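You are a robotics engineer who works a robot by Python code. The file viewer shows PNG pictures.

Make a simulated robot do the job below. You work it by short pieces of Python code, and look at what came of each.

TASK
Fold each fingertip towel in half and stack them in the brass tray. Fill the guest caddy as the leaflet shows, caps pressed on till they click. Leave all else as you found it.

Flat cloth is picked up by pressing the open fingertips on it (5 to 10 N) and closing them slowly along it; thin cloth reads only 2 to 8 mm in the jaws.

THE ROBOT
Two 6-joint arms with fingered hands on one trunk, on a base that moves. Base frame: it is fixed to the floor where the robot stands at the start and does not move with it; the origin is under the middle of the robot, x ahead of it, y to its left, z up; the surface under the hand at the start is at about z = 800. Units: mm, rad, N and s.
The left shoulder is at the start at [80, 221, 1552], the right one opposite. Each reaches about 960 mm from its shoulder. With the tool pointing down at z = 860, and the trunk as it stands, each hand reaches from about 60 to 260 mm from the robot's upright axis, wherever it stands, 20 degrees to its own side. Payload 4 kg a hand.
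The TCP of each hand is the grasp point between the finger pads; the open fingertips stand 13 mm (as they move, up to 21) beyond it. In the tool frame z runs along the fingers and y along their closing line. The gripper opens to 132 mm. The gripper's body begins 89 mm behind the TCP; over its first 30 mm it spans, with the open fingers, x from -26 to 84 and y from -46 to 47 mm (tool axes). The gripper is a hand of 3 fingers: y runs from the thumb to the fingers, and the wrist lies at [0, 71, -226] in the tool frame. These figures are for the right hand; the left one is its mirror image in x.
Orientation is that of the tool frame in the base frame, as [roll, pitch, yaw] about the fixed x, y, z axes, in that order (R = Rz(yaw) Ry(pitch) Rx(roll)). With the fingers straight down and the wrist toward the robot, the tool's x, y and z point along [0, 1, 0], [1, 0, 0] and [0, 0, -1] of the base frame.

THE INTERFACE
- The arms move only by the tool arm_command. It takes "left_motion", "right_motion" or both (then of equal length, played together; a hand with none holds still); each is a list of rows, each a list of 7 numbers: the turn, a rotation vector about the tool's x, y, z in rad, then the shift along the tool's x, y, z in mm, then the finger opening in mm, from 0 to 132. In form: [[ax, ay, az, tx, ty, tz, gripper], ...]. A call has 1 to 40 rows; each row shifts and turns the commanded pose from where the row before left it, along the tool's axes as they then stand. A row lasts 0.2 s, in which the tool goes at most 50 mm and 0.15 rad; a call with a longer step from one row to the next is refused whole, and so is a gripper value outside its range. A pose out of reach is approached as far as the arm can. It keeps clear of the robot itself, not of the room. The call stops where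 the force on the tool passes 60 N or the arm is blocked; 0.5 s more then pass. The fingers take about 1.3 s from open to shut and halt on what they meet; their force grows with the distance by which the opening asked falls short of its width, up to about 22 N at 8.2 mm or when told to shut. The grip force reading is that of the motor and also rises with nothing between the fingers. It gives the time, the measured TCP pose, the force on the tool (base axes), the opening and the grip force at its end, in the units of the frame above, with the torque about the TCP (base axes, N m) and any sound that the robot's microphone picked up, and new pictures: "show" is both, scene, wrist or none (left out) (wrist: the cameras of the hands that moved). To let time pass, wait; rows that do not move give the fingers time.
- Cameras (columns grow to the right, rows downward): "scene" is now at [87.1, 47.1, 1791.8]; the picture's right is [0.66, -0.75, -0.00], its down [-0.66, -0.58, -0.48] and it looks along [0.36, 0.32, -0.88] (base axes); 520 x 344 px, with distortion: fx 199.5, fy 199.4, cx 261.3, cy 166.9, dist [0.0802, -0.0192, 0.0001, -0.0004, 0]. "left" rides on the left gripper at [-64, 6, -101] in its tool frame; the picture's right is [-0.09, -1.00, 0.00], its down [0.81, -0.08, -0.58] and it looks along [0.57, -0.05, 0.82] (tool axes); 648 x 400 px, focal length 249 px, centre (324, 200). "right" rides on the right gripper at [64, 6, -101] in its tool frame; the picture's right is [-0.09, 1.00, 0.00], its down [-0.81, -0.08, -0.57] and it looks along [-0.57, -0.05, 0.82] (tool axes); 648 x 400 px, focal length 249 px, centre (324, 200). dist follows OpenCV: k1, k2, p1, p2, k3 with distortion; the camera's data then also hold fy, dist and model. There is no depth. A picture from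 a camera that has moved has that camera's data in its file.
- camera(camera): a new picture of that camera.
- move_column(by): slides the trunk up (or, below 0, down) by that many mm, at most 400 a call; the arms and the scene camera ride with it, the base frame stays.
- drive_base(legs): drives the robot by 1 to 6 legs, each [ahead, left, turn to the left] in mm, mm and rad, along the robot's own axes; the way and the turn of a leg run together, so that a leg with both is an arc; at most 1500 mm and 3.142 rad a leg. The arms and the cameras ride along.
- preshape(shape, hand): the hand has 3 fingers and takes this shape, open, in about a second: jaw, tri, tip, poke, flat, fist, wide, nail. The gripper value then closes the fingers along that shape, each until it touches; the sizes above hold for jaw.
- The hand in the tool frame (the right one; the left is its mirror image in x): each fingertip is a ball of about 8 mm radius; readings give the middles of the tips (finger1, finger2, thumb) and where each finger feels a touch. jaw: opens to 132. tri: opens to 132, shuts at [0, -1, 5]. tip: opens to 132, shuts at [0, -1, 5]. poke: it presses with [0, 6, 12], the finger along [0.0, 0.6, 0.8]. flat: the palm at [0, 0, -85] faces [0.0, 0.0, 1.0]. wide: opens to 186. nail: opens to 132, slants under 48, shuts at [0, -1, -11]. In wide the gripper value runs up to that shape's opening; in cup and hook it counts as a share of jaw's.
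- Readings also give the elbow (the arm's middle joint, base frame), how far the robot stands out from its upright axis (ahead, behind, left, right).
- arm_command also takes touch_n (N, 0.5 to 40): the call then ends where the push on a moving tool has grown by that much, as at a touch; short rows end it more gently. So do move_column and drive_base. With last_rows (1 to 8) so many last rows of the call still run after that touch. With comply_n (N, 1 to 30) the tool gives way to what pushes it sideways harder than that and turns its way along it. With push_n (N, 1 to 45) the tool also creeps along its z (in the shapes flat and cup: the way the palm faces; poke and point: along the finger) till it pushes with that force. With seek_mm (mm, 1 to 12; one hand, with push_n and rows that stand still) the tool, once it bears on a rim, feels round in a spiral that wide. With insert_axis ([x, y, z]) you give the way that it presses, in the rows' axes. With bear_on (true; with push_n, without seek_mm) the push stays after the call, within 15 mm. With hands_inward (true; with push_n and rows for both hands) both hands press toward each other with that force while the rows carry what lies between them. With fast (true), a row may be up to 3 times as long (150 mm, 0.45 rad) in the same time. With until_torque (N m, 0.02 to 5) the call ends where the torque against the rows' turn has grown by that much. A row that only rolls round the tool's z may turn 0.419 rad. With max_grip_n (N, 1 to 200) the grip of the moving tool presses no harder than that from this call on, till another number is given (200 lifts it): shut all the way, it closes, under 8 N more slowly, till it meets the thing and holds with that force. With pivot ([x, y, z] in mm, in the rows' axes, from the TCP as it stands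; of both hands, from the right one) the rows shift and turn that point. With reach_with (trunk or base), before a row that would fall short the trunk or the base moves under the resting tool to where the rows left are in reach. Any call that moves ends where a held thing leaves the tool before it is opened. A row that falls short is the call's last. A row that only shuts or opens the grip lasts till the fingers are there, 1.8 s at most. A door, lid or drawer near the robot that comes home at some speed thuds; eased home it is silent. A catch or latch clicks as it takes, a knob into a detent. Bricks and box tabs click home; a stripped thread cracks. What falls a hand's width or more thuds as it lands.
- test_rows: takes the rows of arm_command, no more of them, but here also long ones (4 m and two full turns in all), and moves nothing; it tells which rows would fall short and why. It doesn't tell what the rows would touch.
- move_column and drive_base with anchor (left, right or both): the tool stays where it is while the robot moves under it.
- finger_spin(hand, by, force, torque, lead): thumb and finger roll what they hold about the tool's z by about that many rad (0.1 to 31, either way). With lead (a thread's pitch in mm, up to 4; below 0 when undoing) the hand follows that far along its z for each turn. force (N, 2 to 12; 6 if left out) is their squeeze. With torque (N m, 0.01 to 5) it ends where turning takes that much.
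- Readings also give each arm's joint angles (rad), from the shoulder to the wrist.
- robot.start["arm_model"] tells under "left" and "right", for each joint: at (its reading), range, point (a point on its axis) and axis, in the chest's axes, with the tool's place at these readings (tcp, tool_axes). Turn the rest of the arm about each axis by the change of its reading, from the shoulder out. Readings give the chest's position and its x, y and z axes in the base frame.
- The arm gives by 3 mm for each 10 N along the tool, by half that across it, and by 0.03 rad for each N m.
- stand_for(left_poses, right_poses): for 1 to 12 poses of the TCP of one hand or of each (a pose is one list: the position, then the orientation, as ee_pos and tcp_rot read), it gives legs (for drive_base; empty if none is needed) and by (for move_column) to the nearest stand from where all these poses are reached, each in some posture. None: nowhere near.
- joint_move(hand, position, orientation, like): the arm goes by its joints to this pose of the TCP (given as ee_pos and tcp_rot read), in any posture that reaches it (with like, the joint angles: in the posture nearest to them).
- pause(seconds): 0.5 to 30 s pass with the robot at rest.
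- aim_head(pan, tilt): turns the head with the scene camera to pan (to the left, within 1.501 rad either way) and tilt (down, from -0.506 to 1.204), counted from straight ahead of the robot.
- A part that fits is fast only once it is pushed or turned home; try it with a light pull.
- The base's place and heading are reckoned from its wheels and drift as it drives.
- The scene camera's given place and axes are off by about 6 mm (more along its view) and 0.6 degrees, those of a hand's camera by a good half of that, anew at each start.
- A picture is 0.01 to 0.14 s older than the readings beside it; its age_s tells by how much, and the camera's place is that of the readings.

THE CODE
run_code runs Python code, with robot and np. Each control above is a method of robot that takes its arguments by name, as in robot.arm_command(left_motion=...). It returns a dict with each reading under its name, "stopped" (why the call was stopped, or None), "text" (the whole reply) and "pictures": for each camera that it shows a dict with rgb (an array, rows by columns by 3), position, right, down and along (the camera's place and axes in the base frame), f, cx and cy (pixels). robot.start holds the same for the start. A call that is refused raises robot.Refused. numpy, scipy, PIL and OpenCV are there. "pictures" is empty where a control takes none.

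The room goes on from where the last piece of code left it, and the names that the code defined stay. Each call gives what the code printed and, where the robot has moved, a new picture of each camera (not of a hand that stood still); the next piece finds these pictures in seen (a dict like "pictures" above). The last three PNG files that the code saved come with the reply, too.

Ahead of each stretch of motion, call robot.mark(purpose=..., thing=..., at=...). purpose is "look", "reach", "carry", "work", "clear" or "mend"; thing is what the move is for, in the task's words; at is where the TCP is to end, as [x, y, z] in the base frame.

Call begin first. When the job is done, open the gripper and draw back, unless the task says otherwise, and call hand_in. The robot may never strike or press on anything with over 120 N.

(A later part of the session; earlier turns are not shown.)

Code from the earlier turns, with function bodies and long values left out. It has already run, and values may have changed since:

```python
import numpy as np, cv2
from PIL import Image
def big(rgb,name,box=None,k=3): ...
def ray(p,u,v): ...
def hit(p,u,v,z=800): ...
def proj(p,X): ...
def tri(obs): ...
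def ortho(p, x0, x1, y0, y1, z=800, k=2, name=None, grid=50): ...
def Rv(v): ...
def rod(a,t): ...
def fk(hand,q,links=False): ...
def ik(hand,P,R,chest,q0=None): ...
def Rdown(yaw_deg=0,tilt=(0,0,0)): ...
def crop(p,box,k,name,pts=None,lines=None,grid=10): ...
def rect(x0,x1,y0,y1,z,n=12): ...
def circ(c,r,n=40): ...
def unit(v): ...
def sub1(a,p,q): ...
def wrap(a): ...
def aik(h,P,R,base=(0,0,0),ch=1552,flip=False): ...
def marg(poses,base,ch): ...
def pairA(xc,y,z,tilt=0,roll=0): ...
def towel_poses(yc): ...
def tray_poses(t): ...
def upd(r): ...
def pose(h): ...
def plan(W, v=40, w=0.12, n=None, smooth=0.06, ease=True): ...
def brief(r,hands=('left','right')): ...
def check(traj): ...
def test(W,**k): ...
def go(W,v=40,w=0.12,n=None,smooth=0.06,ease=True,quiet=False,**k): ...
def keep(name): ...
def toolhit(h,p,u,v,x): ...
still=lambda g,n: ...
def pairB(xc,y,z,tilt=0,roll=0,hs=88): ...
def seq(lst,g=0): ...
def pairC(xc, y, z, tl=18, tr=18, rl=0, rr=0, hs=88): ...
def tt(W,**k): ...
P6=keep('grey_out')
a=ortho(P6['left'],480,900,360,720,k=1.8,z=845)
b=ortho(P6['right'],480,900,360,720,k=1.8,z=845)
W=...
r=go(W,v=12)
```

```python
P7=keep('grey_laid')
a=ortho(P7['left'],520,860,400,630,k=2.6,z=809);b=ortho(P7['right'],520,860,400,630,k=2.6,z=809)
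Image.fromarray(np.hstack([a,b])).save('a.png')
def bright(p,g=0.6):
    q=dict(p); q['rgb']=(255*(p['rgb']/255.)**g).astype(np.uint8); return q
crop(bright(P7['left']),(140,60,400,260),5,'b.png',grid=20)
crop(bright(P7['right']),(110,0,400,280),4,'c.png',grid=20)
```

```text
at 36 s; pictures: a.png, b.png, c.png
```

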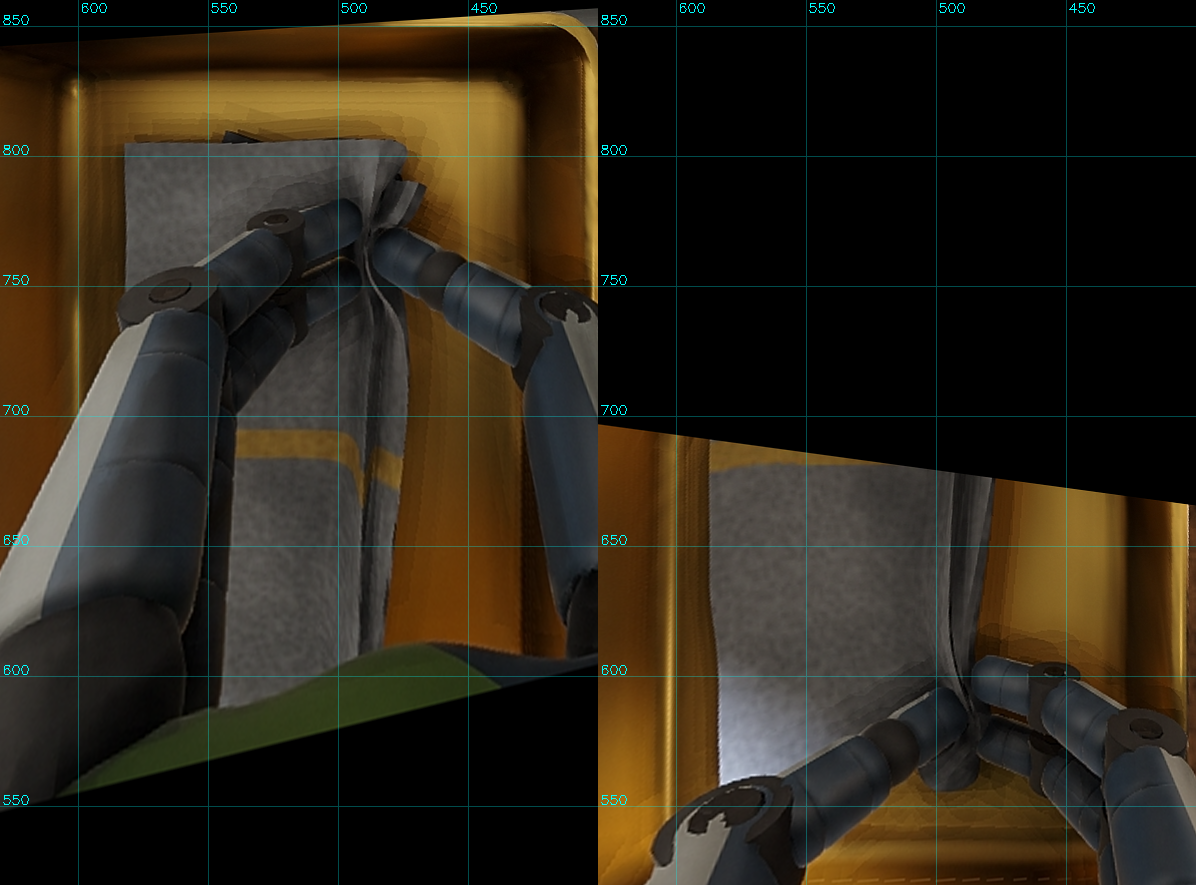

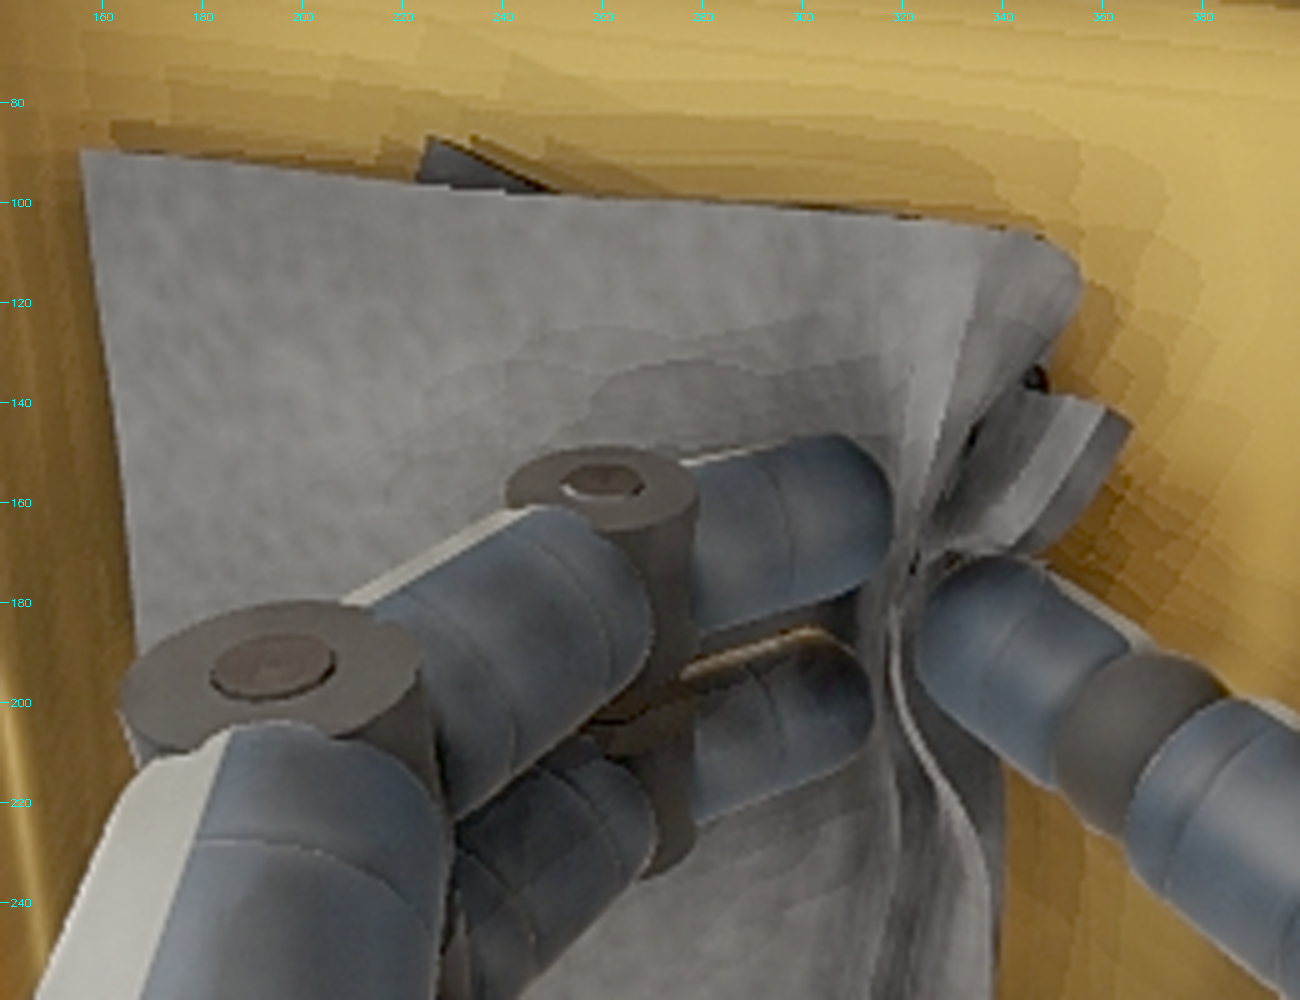

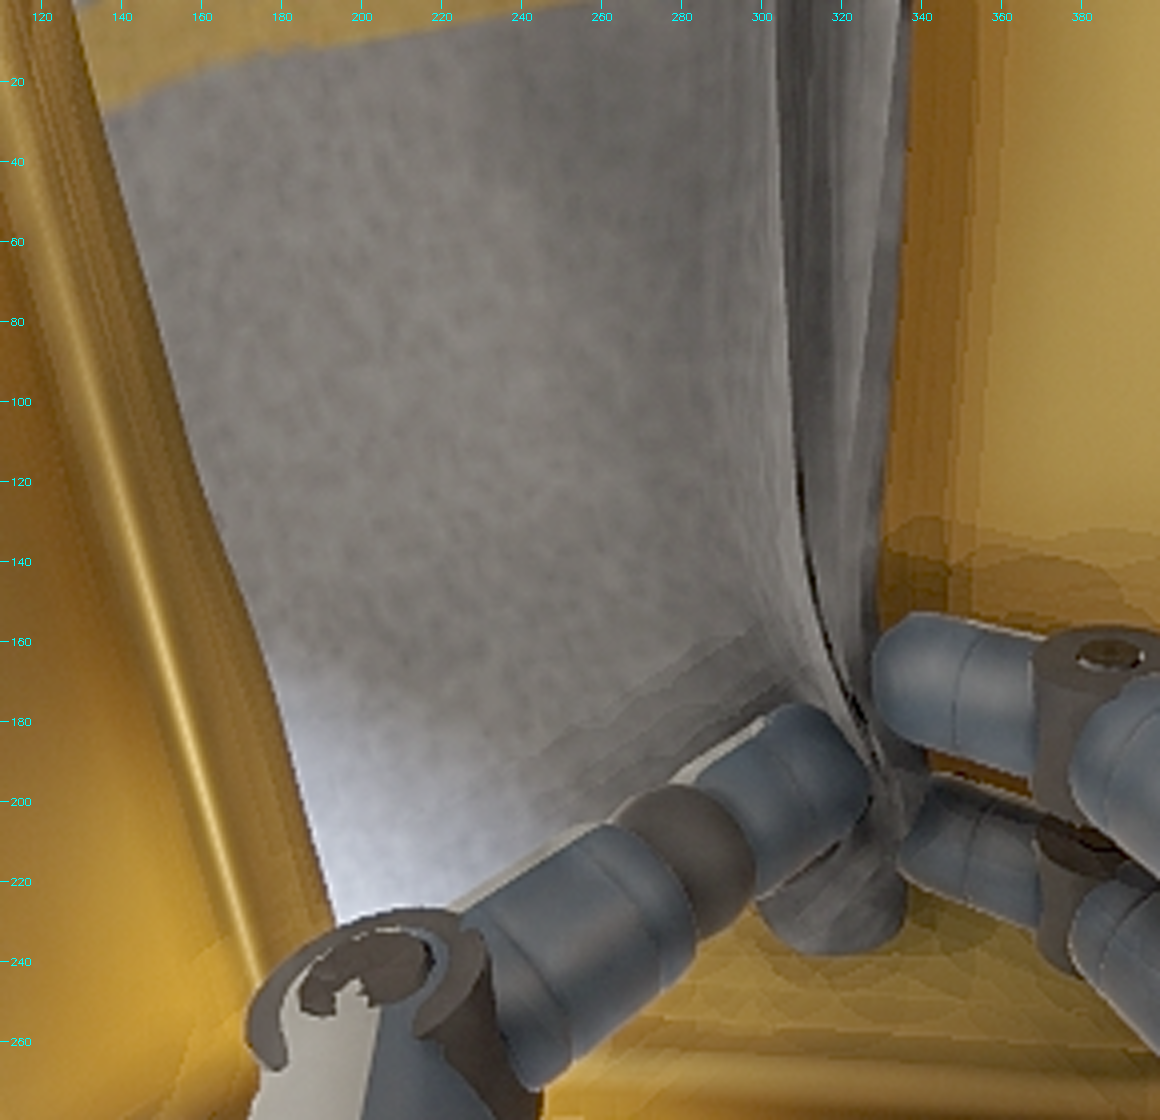

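```python
robot.mark(purpose="clear",thing="grey fingertip towel",at=[681,480,870])
W=seq([pairC(681,483,832,16,16,-7,-10,87),pairC(681,478,842,16,16,-5,-8,87),pairC(681,480,872,16,16,0,-5,87)],[24,32,40])
r=go(W,v=6)
```

```text
t 38.2 stopped: None
  left [766.4 479.7 871.7] [3.138, 0.281, -3.139] F [-0.1, -0.1, 0.3] w 39.3 gf 0.0 tips [[-11.9, 27.4, 4.8], [11.7, 27.4, 4.4], [0.1, -29.2, 4.1]]
  right [592.4 480.8 871.4] [-3.053, -0.274, -0.007] F [0.0, -0.4, 0.0] w 38.2 gf 0.1 tips [[11.5, 27.2, 5.0], [-12.3, 27.3, 4.4], [-1.0, -29.1, 4.7]]
   left joints allow a turn about the tool's z of: [0.349, -1.047] | right joints allow a turn about the tool's z of: [0.698, -1.571] | robot x, y, heading: [-13.9, 329.1, 0.006] | chest position: [-6.0, 330.6, 1370.0]
at 38 s; pictures: scene, right, left
```

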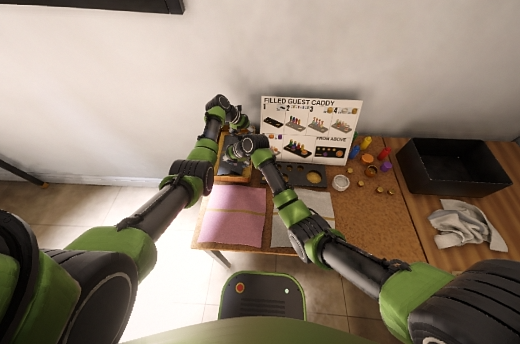

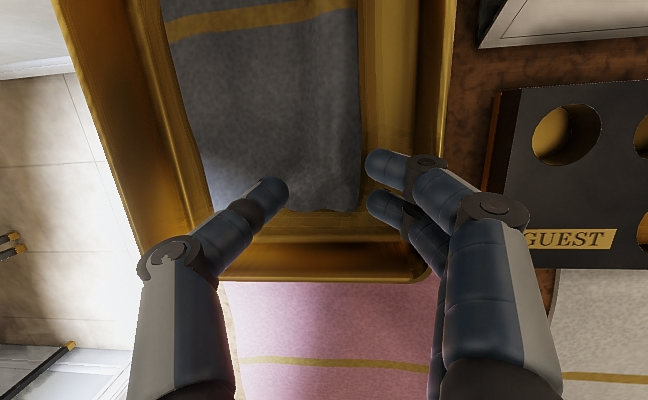

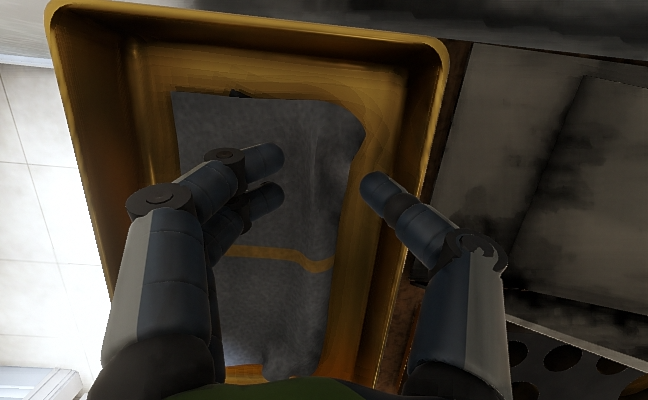

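```python
P8=keep('grey_rel')
a=ortho(bright(P8['left']),520,860,400,630,k=2.6,z=810);b=ortho(bright(P8['right']),520,860,400,630,k=2.6,z=810)
Image.fromarray(np.hstack([a,b])).save('a.png')
crop(bright(P8['left']),(150,60,400,390),3.6,'b.png',grid=20)
crop(bright(P8['right']),(140,0,400,250),4,'c.png',grid=20)
```

```text
at 38 s; pictures: a.png, b.png, c.png
```

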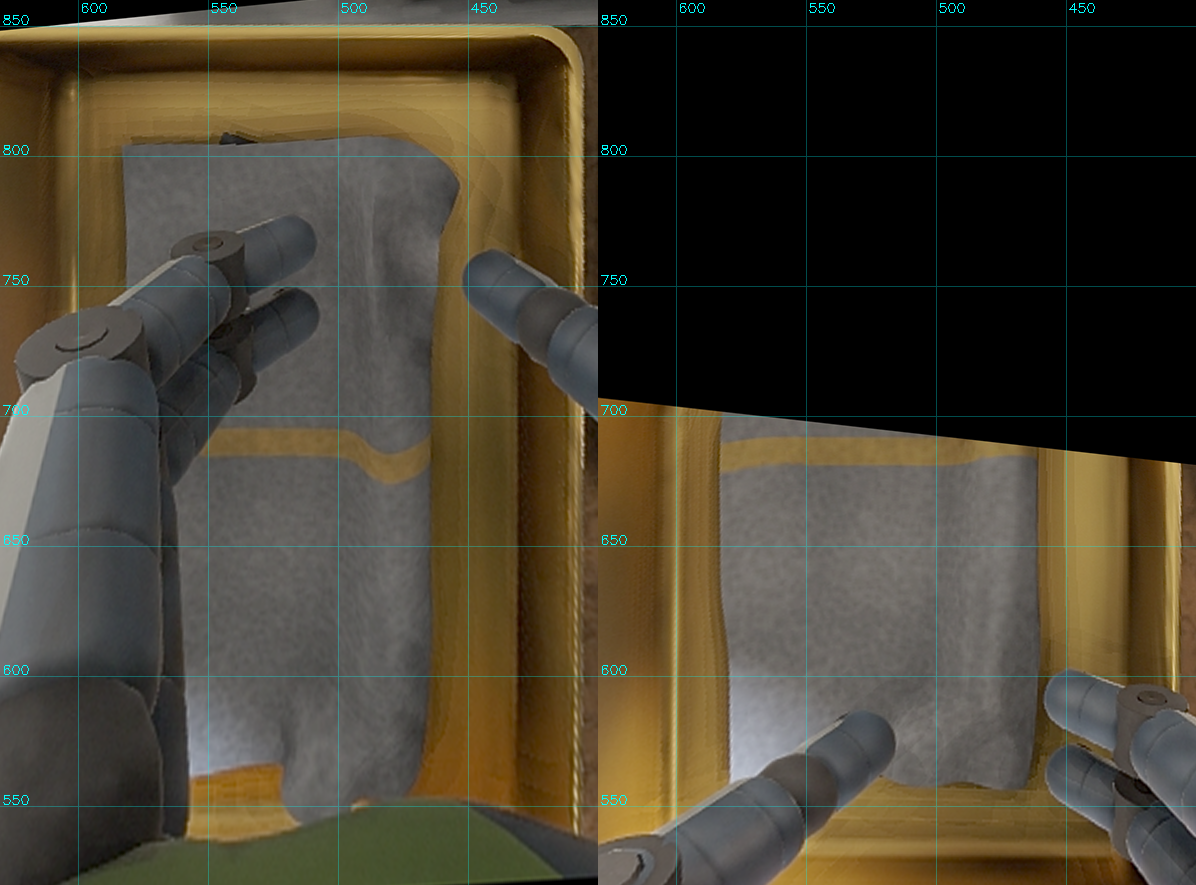

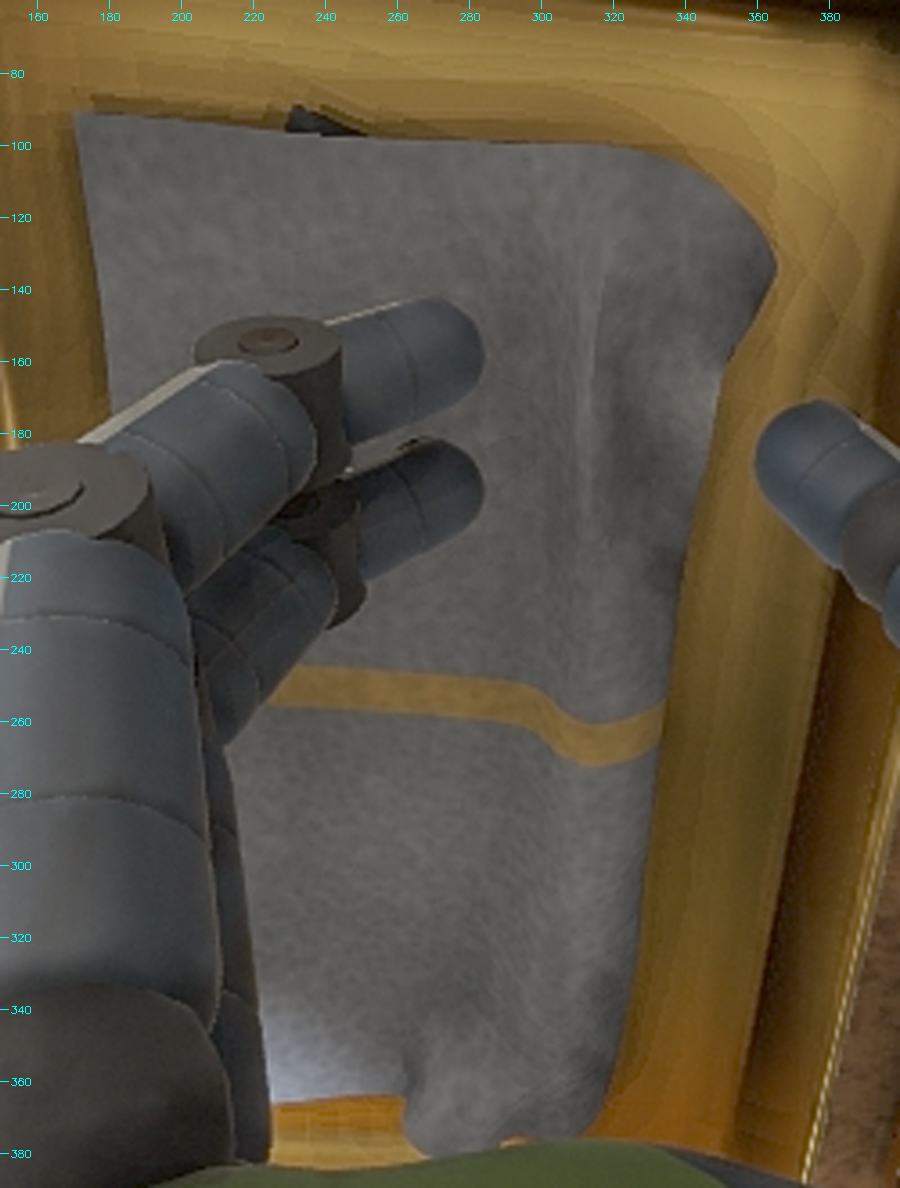

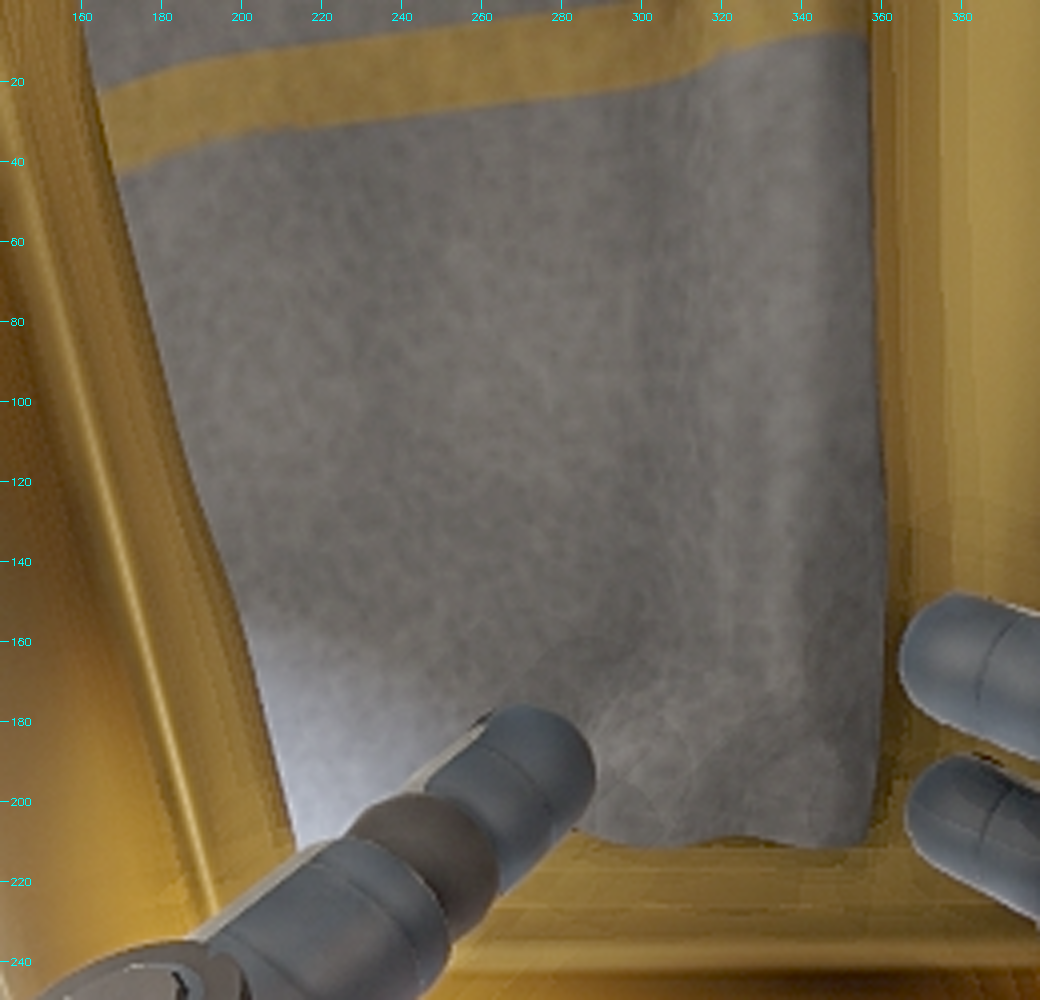

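```python
W=seq([pairC(690,525,915,16,16,0,-5,87)],[110])
print(tt(W,v=14))
r=go(W,v=14)
```

```text
['every row is in reach']
t 40.2 stopped: None
  left [776.4 524.5 913.1] [3.14, 0.27, 3.135] F [-1.1, -0.5, 0.2] w 110.9 gf 0.1 tips [[-13.0, 62.0, 6.2], [11.7, 62.4, 5.8], [0.5, -64.7, 4.3]]
  right [601.8 524.2 916.2] [-3.054, -0.281, -0.018] F [-0.1, 0.0, 0.3] w 108.5 gf 0.2 tips [[11.9, 63.2, 4.9], [-11.6, 62.7, 4.8], [0.6, -64.3, 4.1]]
   left joints allow a turn about the tool's z of: [0.524, -0.873] | right joints allow a turn about the tool's z of: [0.698, -1.396] | robot x, y, heading: [-13.9, 329.1, 0.006] | chest position: [-5.7, 330.9, 1370.0]
at 40 s; pictures: scene, right, left
```

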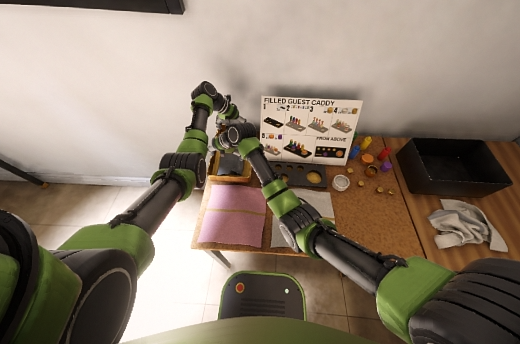

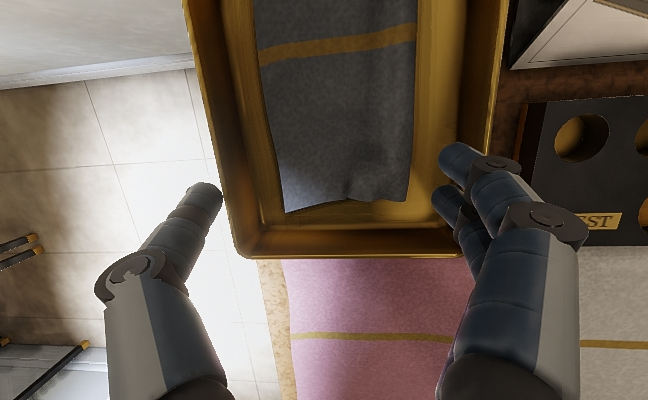

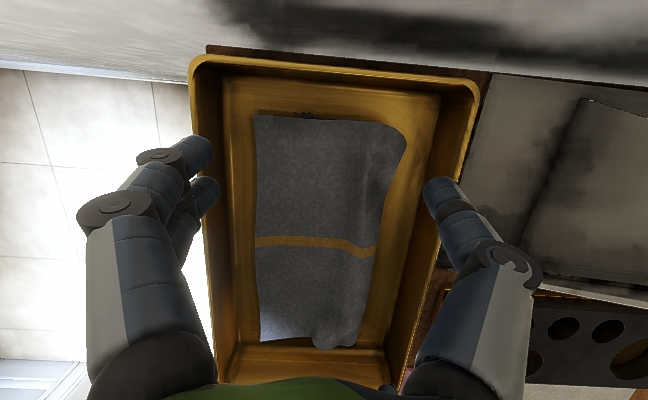

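```python
P9=keep('grey_up')
a=ortho(bright(P9['left']),520,860,420,620,k=3,z=810);b=ortho(bright(P9['right']),520,860,420,620,k=3,z=810)
Image.fromarray(np.hstack([a,b])).save('a.png')
def sweep(pa,pb,x0,x1,y0,y1,zs,k=1.5,win=7,dy=(0,)):
    best=None
    def g(p,z,d=0):
        im=cv2.cvtColor(ortho(p,x0,x1,y0+d,y1+d,z=z,k=k,grid=0),cv2.COLOR_RGB2GRAY).astype(np.float32)
        im=np.log(im+5); return cv2.GaussianBlur(im,(0,0),0.8*k)-cv2.GaussianBlur(im,(0,0),3*k)
    out=[]
    for d in dy:
        C=[]
        for z in zs:
            A=g(pa,z);B=g(pb,z,d); n=min(A.shape[1],B.shape[1]);A=A[:,:n];B=B[:,:n]
            bl=lambda M:cv2.GaussianBlur(M,(0,0),win*k)
            C.append(bl(A*B)/np.sqrt(bl(A*A)*bl(B*B)+1e-12))
        C=np.array(C); out.append((C.max(0).mean(),d,C))
    print([(round(float(a),3),d) for a,d,c in out])
    _,d,C=max(out,key=lambda a:a[0])
    return np.array(zs)[C.argmax(0)],C.max(0)
zs=np.arange(795,840,1.0)
Z,C=sweep(P9['left'],P9['right'],560,720,455,590,zs,dy=(-6,-4,-2,0,2,4,6),win=5)
for x in (700,680,660,640,620,600,580):
    r_=int((720-x)*1.5); print(x,[int(Z[r_,int((590-y)*1.5)]) for y in range(580,459,-10)],np.round([C[r_,int((590-y)*1.5)] for y in range(580,459,-10)],1))
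crop(bright(P9['left']),(240,100,420,360),4.5,'b.png',grid=20)
crop(bright(P9['right']),(245,120,430,230),6,'c.png',grid=20)
```

```text
[(0.288, -6), (0.378, -4), (0.66, -2), (0.575, 0), (0.313, 2), (0.281, 4), (0.286, 6)]
700 [807, 806, 805, 805, 804, 804, 804, 804, 830, 835, 835, 808, 796] [0.8 0.9 0.9 0.9 1.  0.9 0.8 0.6 0.5 0.5 0.4 0.2 0.6]
680 [807, 806, 805, 804, 804, 804, 804, 804, 804, 805, 817, 835, 824] [0.8 0.9 0.9 1.  1.  1.  1.  1.  0.8 0.4 0.6 0.7 0.6]
660 [821, 806, 805, 804, 803, 803, 803, 804, 805, 807, 817, 832, 824] [0.8 0.6 0.7 0.8 0.8 0.9 0.9 0.9 0.8 0.4 0.5 0.7 0.4]
640 [838, 839, 804, 803, 803, 803, 803, 803, 805, 816, 817, 826, 833] [0.7 0.7 0.6 0.8 0.8 0.9 0.9 0.9 0.6 0.4 0.6 0.7 0.6]
620 [834, 836, 803, 802, 802, 802, 802, 803, 804, 814, 818, 827, 824] [0.7 0.8 0.6 0.7 0.7 0.8 0.9 0.8 0.7 0.5 0.6 0.5 0.7]
600 [828, 830, 803, 802, 802, 801, 801, 803, 807, 816, 819, 814, 812] [0.9 0.9 0.5 0.7 0.7 0.7 0.8 0.7 0.4 0.6 0.6 0.6 0.7]
580 [821, 819, 803, 802, 802, 802, 808, 812, 821, 818, 801, 816, 816] [0.8 0.6 0.4 0.5 0.6 0.3 0.7 0.6 0.2 0.2 0.2 0.5 0.5]
at 40 s; pictures: a.png, b.png, c.png
```

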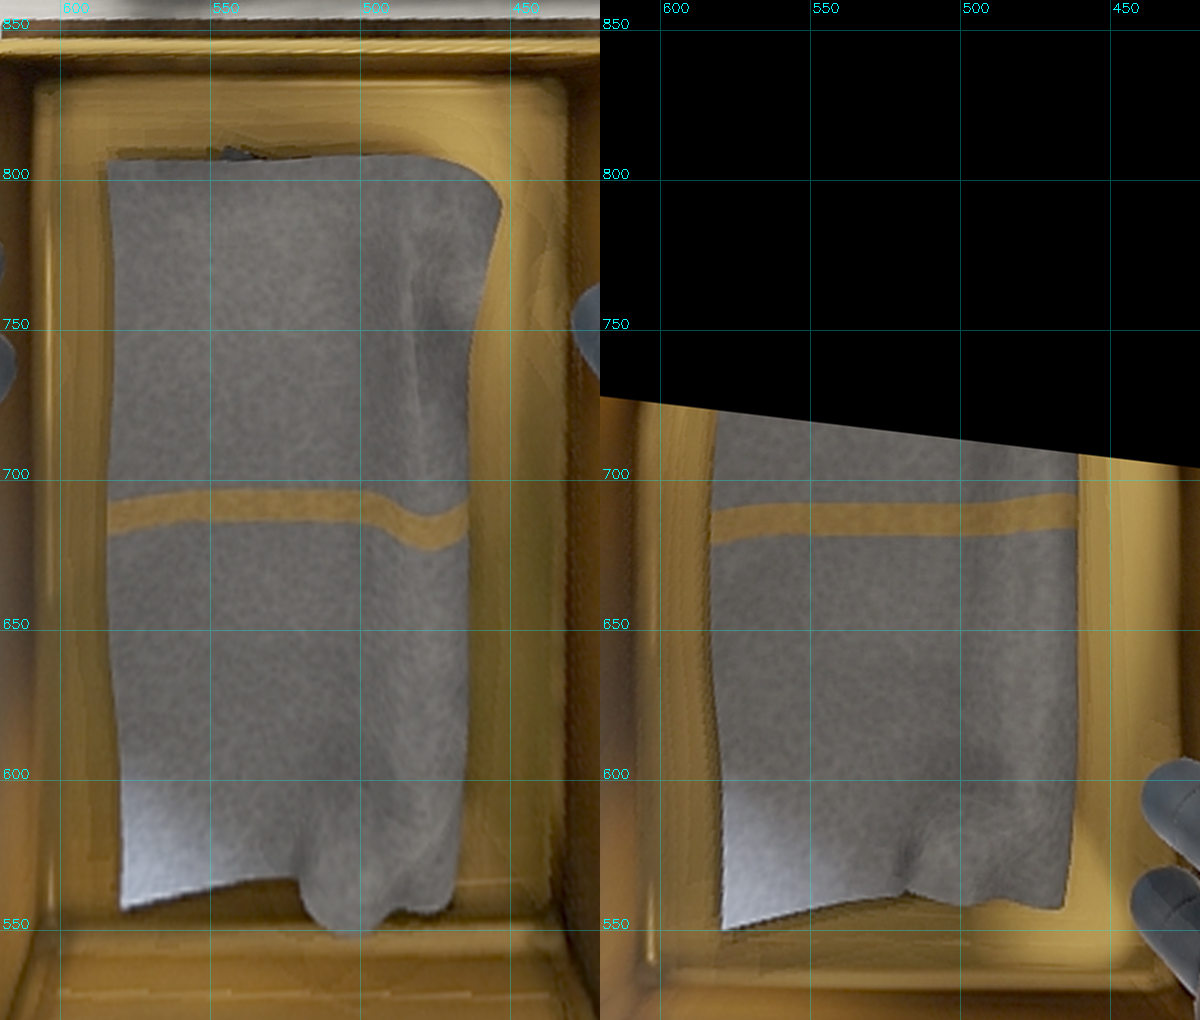

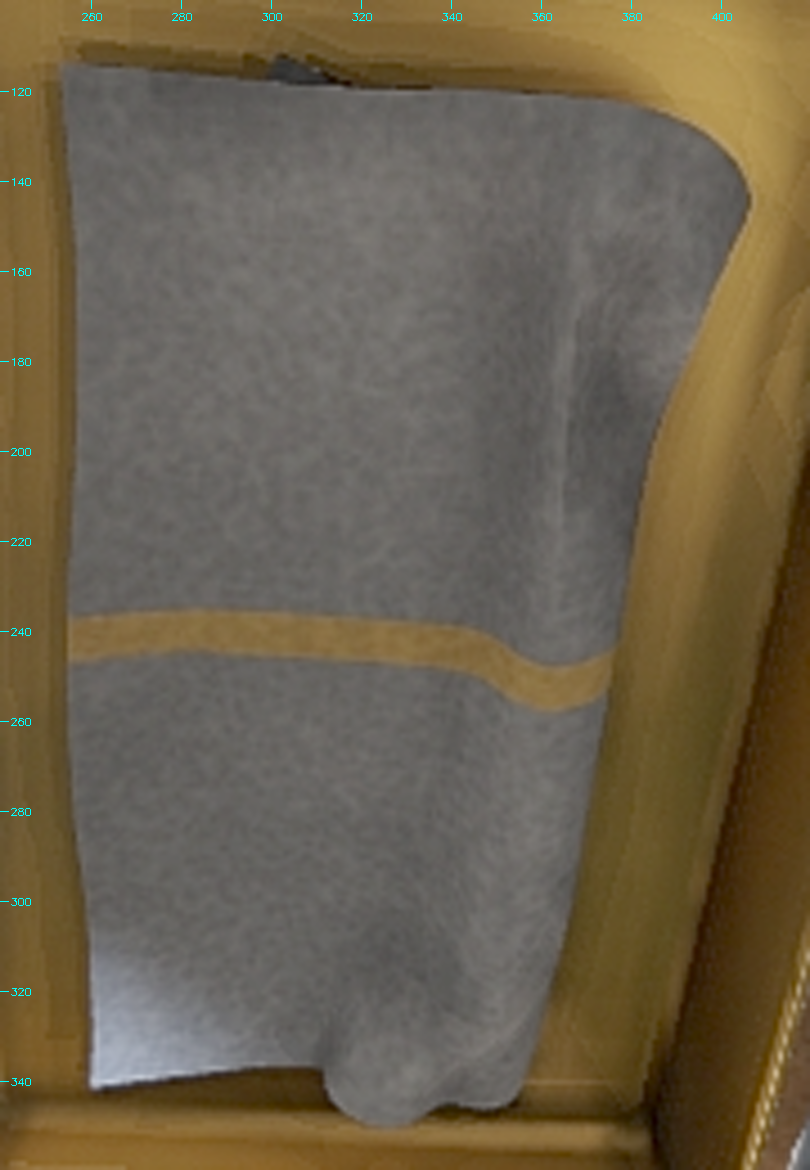

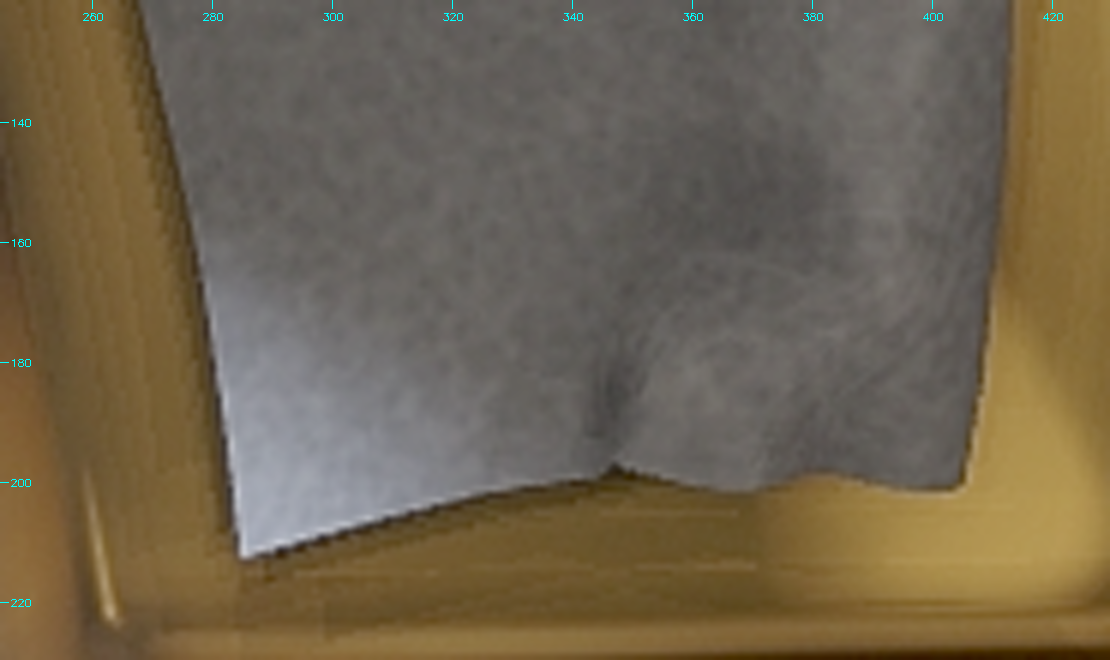

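```python
print('top corner',tri([(P7['left'],155.7,89.7),(P8['left'],170.6,90.8),(P9['left'],253.5,114)]))
print('dark tip',tri([(P7['left'],225.3,86.8),(P8['left'],231.5,88.7),(P9['left'],302,112.3)]))
print('near corner',tri([(P9['right'],284.5,212.3),(P9['left'],259.7,341.5)]))
Z,C=sweep(P9['left'],P7['left'],740,820,455,590,zs,dy=(-2,-1,0,1,2),win=4)
for x in (800,790,780,770,760,750):
    r_=int((820-x)*1.5); print(x,[int(Z[r_,int((590-y)*1.5)]) for y in range(580,459,-10)],np.round([C[r_,int((590-y)*1.5)] for y in range(580,459,-10)],1))
Z,C=sweep(P9['left'],P8['left'],700,820,445,590,zs,dy=(-2,-1,0,1,2),win=4)
for x in (800,790,780,770,760,750,730,710):
    r_=int((820-x)*1.5); print(x,[int(Z[r_,int((590-y)*1.5)]) for y in range(580,449,-10)],np.round([C[r_,int((590-y)*1.5)] for y in range(580,449,-10)],1))
crop(bright(P7['left'],0.45),(145,70,290,125),9,'a.png',grid=20)
crop(bright(P9['left'],0.45),(240,100,340,135),13,'b.png',grid=20)
```

```text
top corner (array([805.2, 585.6, 804.4]), [0.1, 0.8, 0.9])
dark tip (array([810.1, 544.9, 805.7]), [0.1, 0.8, 0.8])
near corner (array([547.2, 581.9, 801.8]), [0.3, 0.3])
[(0.375, -2), (0.371, -1), (0.366, 0), (0.364, 1), (0.37, 2)]
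800 [828, 795, 795, 795, 795, 795, 795, 795, 795, 838, 828, 813, 839] [ 0.6  0.4  0.6  0.8  0.7  0.7  0.5  0.1 -0.   0.4  0.3 -0.1  0.4]
790 [810, 812, 815, 814, 815, 832, 824, 817, 839, 833, 827, 812, 796] [0.9 0.4 0.4 0.5 0.5 0.4 0.2 0.1 0.2 0.4 0.1 0.1 0. ]
780 [811, 812, 814, 815, 836, 827, 821, 828, 795, 831, 795, 808, 818] [0.9 0.5 0.5 0.5 0.  0.1 0.2 0.1 0.  0.5 0.1 0.2 0.5]
770 [812, 812, 814, 815, 802, 839, 796, 830, 836, 834, 839, 798, 813] [0.9 0.6 0.3 0.3 0.4 0.2 0.2 0.2 0.2 0.5 0.  0.2 0.1]
760 [812, 826, 839, 820, 833, 795, 825, 795, 826, 832, 839, 809, 832] [ 0.9  0.2  0.4  0.5  0.2  0.1  0.2  0.1  0.4  0.5  0.4 -0.1  0.1]
750 [830, 813, 839, 815, 815, 819, 795, 795, 797, 832, 836, 804, 803] [0.6 0.1 0.3 0.4 0.1 0.2 0.3 0.5 0.4 0.3 0.2 0.3 0.7]
[(0.449, -2), (0.444, -1), (0.437, 0), (0.435, 1), (0.436, 2)]
800 [814, 795, 795, 795, 795, 795, 795, 795, 795, 838, 839, 839, 837, 823] [0.5 0.2 0.4 0.5 0.5 0.7 0.6 0.5 0.6 0.3 0.7 0.5 0.7 0.6]
790 [814, 795, 818, 820, 821, 795, 831, 828, 820, 839, 839, 830, 824, 823] [0.9 0.2 0.2 0.2 0.3 0.3 0.2 0.3 0.2 0.7 0.5 0.6 0.7 0.8]
780 [815, 817, 838, 838, 816, 839, 839, 820, 822, 839, 834, 827, 822, 822] [ 1.   0.3  0.1  0.1 -0.   0.1  0.2  0.3  0.2  0.7  0.4  0.6  0.9  0.9]
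770 [815, 817, 839, 837, 838, 804, 839, 828, 818, 835, 835, 826, 826, 810] [1.  0.5 0.  0.1 0.1 0.2 0.1 0.2 0.4 0.8 0.5 0.2 0.5 0.6]
760 [815, 818, 839, 803, 800, 795, 809, 809, 828, 832, 833, 814, 839, 805] [0.9 0.4 0.1 0.2 0.3 0.3 0.  0.3 0.4 0.9 0.8 0.3 0.5 0.2]
750 [831, 827, 799, 795, 814, 816, 820, 828, 825, 832, 828, 805, 833, 833] [ 0.1  0.4  0.1  0.4  0.2  0.1 -0.   0.1  0.5  0.9  0.7  0.3  0.5  0.3]
730 [839, 824, 826, 813, 795, 839, 808, 807, 839, 830, 830, 822, 821, 817] [0.1 0.2 0.1 0.2 0.3 0.3 0.2 0.4 0.3 0.6 0.6 0.8 0.8 0.9]
710 [839, 832, 838, 796, 837, 839, 820, 839, 825, 830, 831, 825, 822, 820] [0.4 0.1 0.1 0.4 0.2 0.4 0.5 0.7 0.7 0.7 0.7 0.8 0.8 0.9]
at 40 s; pictures: a.png, b.png
```

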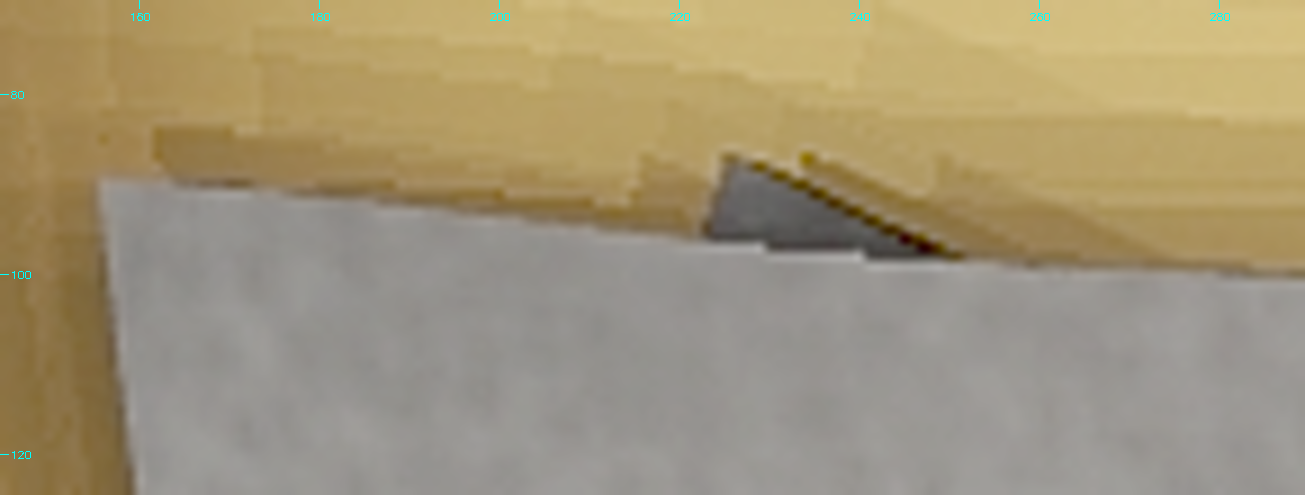

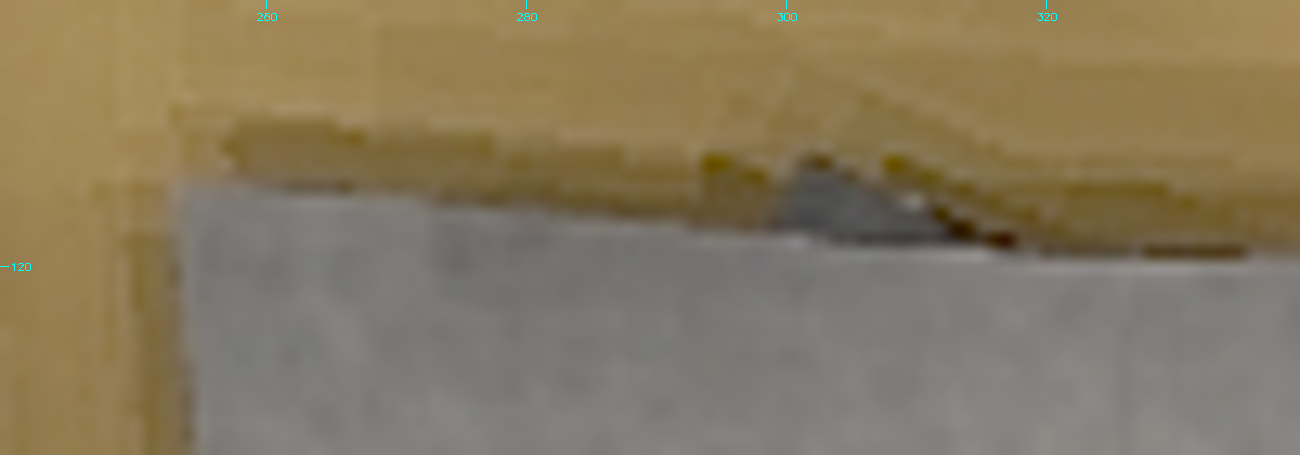

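```python
def L_(x,y,z,tilt=12,lean=0,yaw=90): return ((x,y,z),Rdown(yaw,(-lean,-tilt,0)))
def R_(x,y,z,tilt=12,lean=0,yaw=-90): return ((x,y,z),Rdown(yaw,(-lean,-tilt,0)))
for tilt in (10,13,16):
    W={'left':[(*L_(778,483,870,tilt,-4),50),(*L_(778,482,821,tilt,-4),50),(*L_(790,492,821,tilt,-4),0)]}
    print(tilt,tt(W,v=14)); check(plan(W,v=14)[1])
```

```text
10 ['left hand would fall short: row 6, 7, 8, 9, 10 (row 6: the arm is stretched; short by 8.0 mm and 0.0 rad; the last pose is in reach with the trunk moved by -100.0 mm; with reach_with the robot looks for a place from which the rows are in reach)']
left rows 11 margins [0.44, 0.38, 0.28, 0.14, -0.09, -0.15, -0.2, -0.26, -0.33, -0.4, -0.42]
13 ['left hand would fall short: row 5, 6, 7, 8 (row 5: the arm would meet the other arm; short by 9.0 mm and 0.017 rad; the last pose is in reach with the trunk moved by -100.0 mm; with reach_with the robot looks for a place from which the rows are in reach)']
left rows 11 margins [0.44, 0.41, 0.35, 0.27, 0.17, -0.05, -0.11, -0.17, -0.23, -0.3, -0.32]
16 ['left hand would fall short: row 4, 5, 6, 7, 8, 9 (row 4: the arm would meet the other arm; short by 4.0 mm and 0.0 rad; the last pose is in reach with the trunk moved by -200.0 mm; with reach_with the robot looks for a place from which the rows are in reach)']
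left rows 11 margins [0.45, 0.43, 0.4, 0.37, 0.32, 0.25, 0.13, -0.07, -0.14, -0.21, -0.23]
at 40 s; pictures: scene
```

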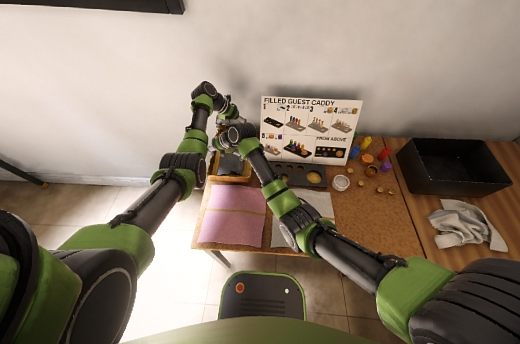

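```python
robot.mark(purpose="mend",thing="far corner of the grey fingertip towel",at=[778,482,821])
W={'left':[(*L_(778,483,930,12,-4),50)],'right':[(*R_(540,440,1000,16,-5),60)]}
print(tt(W,v=25))
r=go(W,v=25,quiet=True)
r=upd(robot.move_column(by=-60)); brief(r)
W={'left':[(*L_(778,482,821,12,-4),50),(*L_(792,492,821,12,-4),0)]}
print(tt(W,v=14)); check(plan(W,v=14)[1])
```

```text
['every row is in reach']
t 43.7 stopped: None
  left [778.5 482.3 872.1] [3.076, 0.217, 3.133] F [1.0, -0.7, 1.1] w 49.8 gf 0.0 tips [[-11.4, 33.1, 5.3], [12.2, 32.6, 4.5], [-0.1, -34.1, 4.5]]
  right [541.5 439.9 940.4] [-3.048, -0.28, -0.012] F [-0.6, 0.2, 0.9] w 59.7 gf 0.0 tips [[12.5, 38.1, 4.7], [-11.8, 38.5, 5.0], [0.2, -38.0, 4.2]]
   robot x, y, heading: [-13.9, 329.1, 0.006] | chest position: [-7.3, 330.9, 1311.3]
['every row is in reach']
left rows 7 margins [0.41, 0.37, 0.3, 0.22, 0.04, -0.11, -0.14]
at 44 s; pictures: scene, right, left
```

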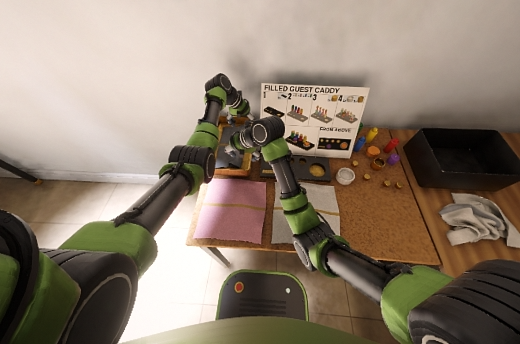

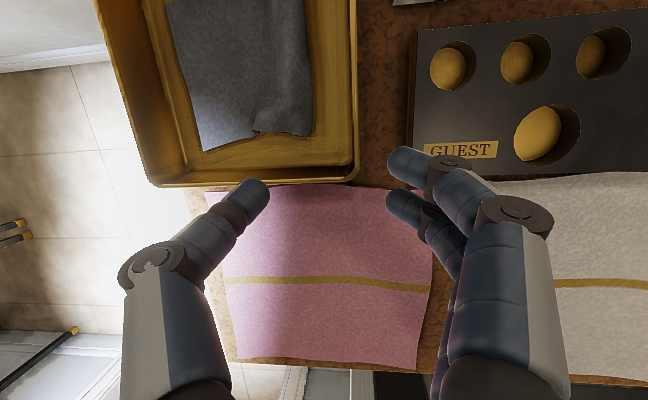

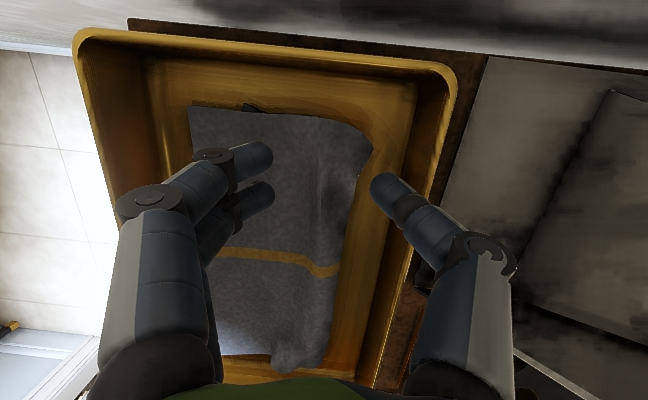

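```python
P10=keep('grey_mend0')
crop(bright(P10['right']),(170,60,340,170),7,'a.png',grid=20)
r=go({'left':[(*L_(777,480,835,14,-4),52)]},v=14,quiet=True)
r=go({'left':[(*L_(777,480,820,14,-4),52)]},v=4,touch_n=2.5)
```

```text
t 46.2 stopped: stopped in row 3 (left hand): the force on the tool changed by as much as was asked; the commanded pose now lies on the row's line, as far along as the tool got
  left [777.6 481.4 836.9] [3.083, 0.242, 3.138] F [0.3, 4.2, 0.4] w 51.8 gf 0.0 tips [[-11.5, 33.9, 5.7], [12.2, 32.6, 4.5], [0.3, -35.9, 4.0]]
   left_touch: [-, -, [0.7, -57.1, -23.2]] | left joints allow a turn about the tool's z of: [0.349, -0.524] | robot x, y, heading: [-13.9, 329.1, 0.004] | chest position: [-6.4, 329.9, 1310.0] | stopped in row 3 (left hand): the force on the tool changed by as much as was asked; the commanded pose now lies on the row's line, as far along as the tool got
at 46 s; pictures: scene, left, a.png
```

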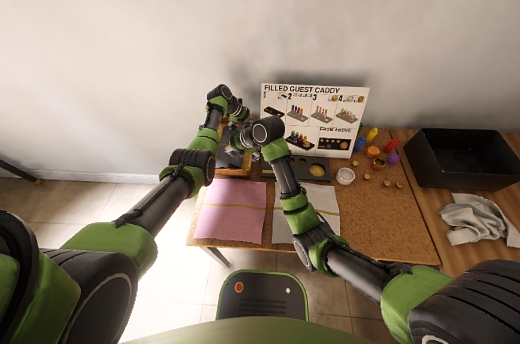

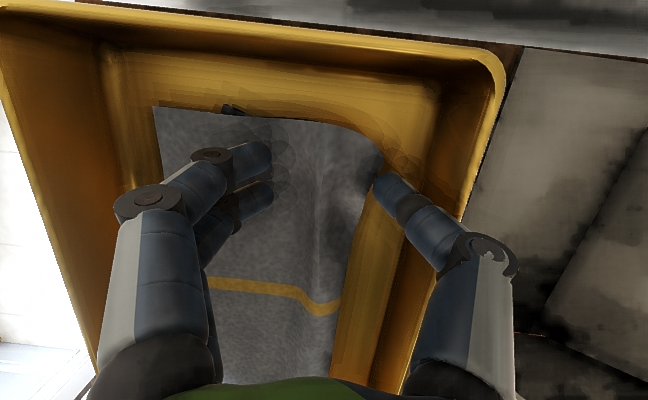

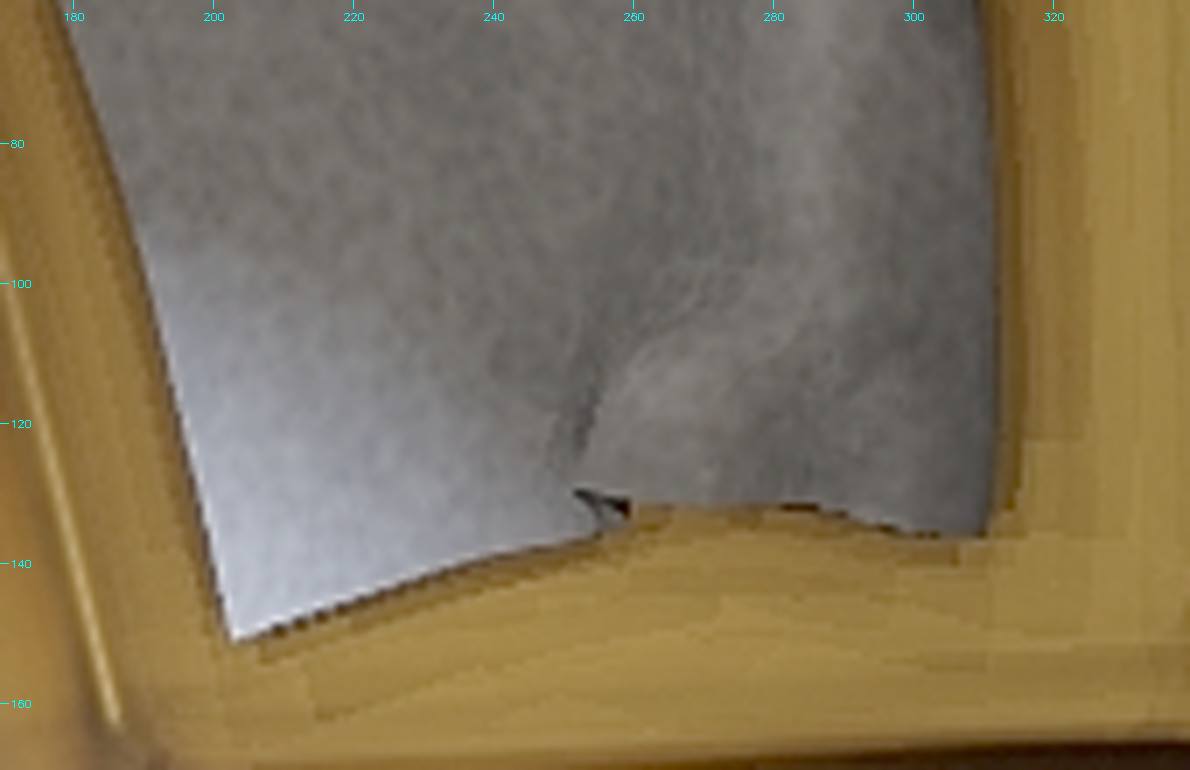

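```python
P11=keep('grey_mend1')
r=go({'left':[(*L_(777,486,834,14,-1),48)]},v=5,quiet=True)
r=go({'left':[(*L_(777,485,820,14,-1),48)]},v=4,touch_n=2.5)
a=ortho(bright(P10['left']),700,870,390,630,k=2.5,z=850);b=ortho(bright(robot.camera(camera='left')['pictures']['left']),700,870,390,630,k=2.5,z=850)
Image.fromarray(np.hstack([a,b])).save('a.png')
```

```text
t 49.5 stopped: stopped in row 6 (left hand): the force on the tool changed by as much as was asked; the commanded pose now lies on the row's line, as far along as the tool got
  left [778.2 487.5 826.2] [3.119, 0.251, 3.138] F [0.7, -0.5, 1.5] w 47.7 gf 0.0 tips [[-11.8, 31.7, 4.9], [11.7, 31.9, 5.2], [-0.4, -32.8, 4.6]]
   left joints allow a turn about the tool's z of: [0.175, -0.698] | robot x, y, heading: [-13.9, 329.1, 0.006] | chest position: [-7.2, 329.5, 1311.3] | stopped in row 6 (left hand): the force on the tool changed by as much as was asked; the commanded pose now lies on the row's line, as far along as the tool got
at 50 s; pictures: scene, left, a.png
```

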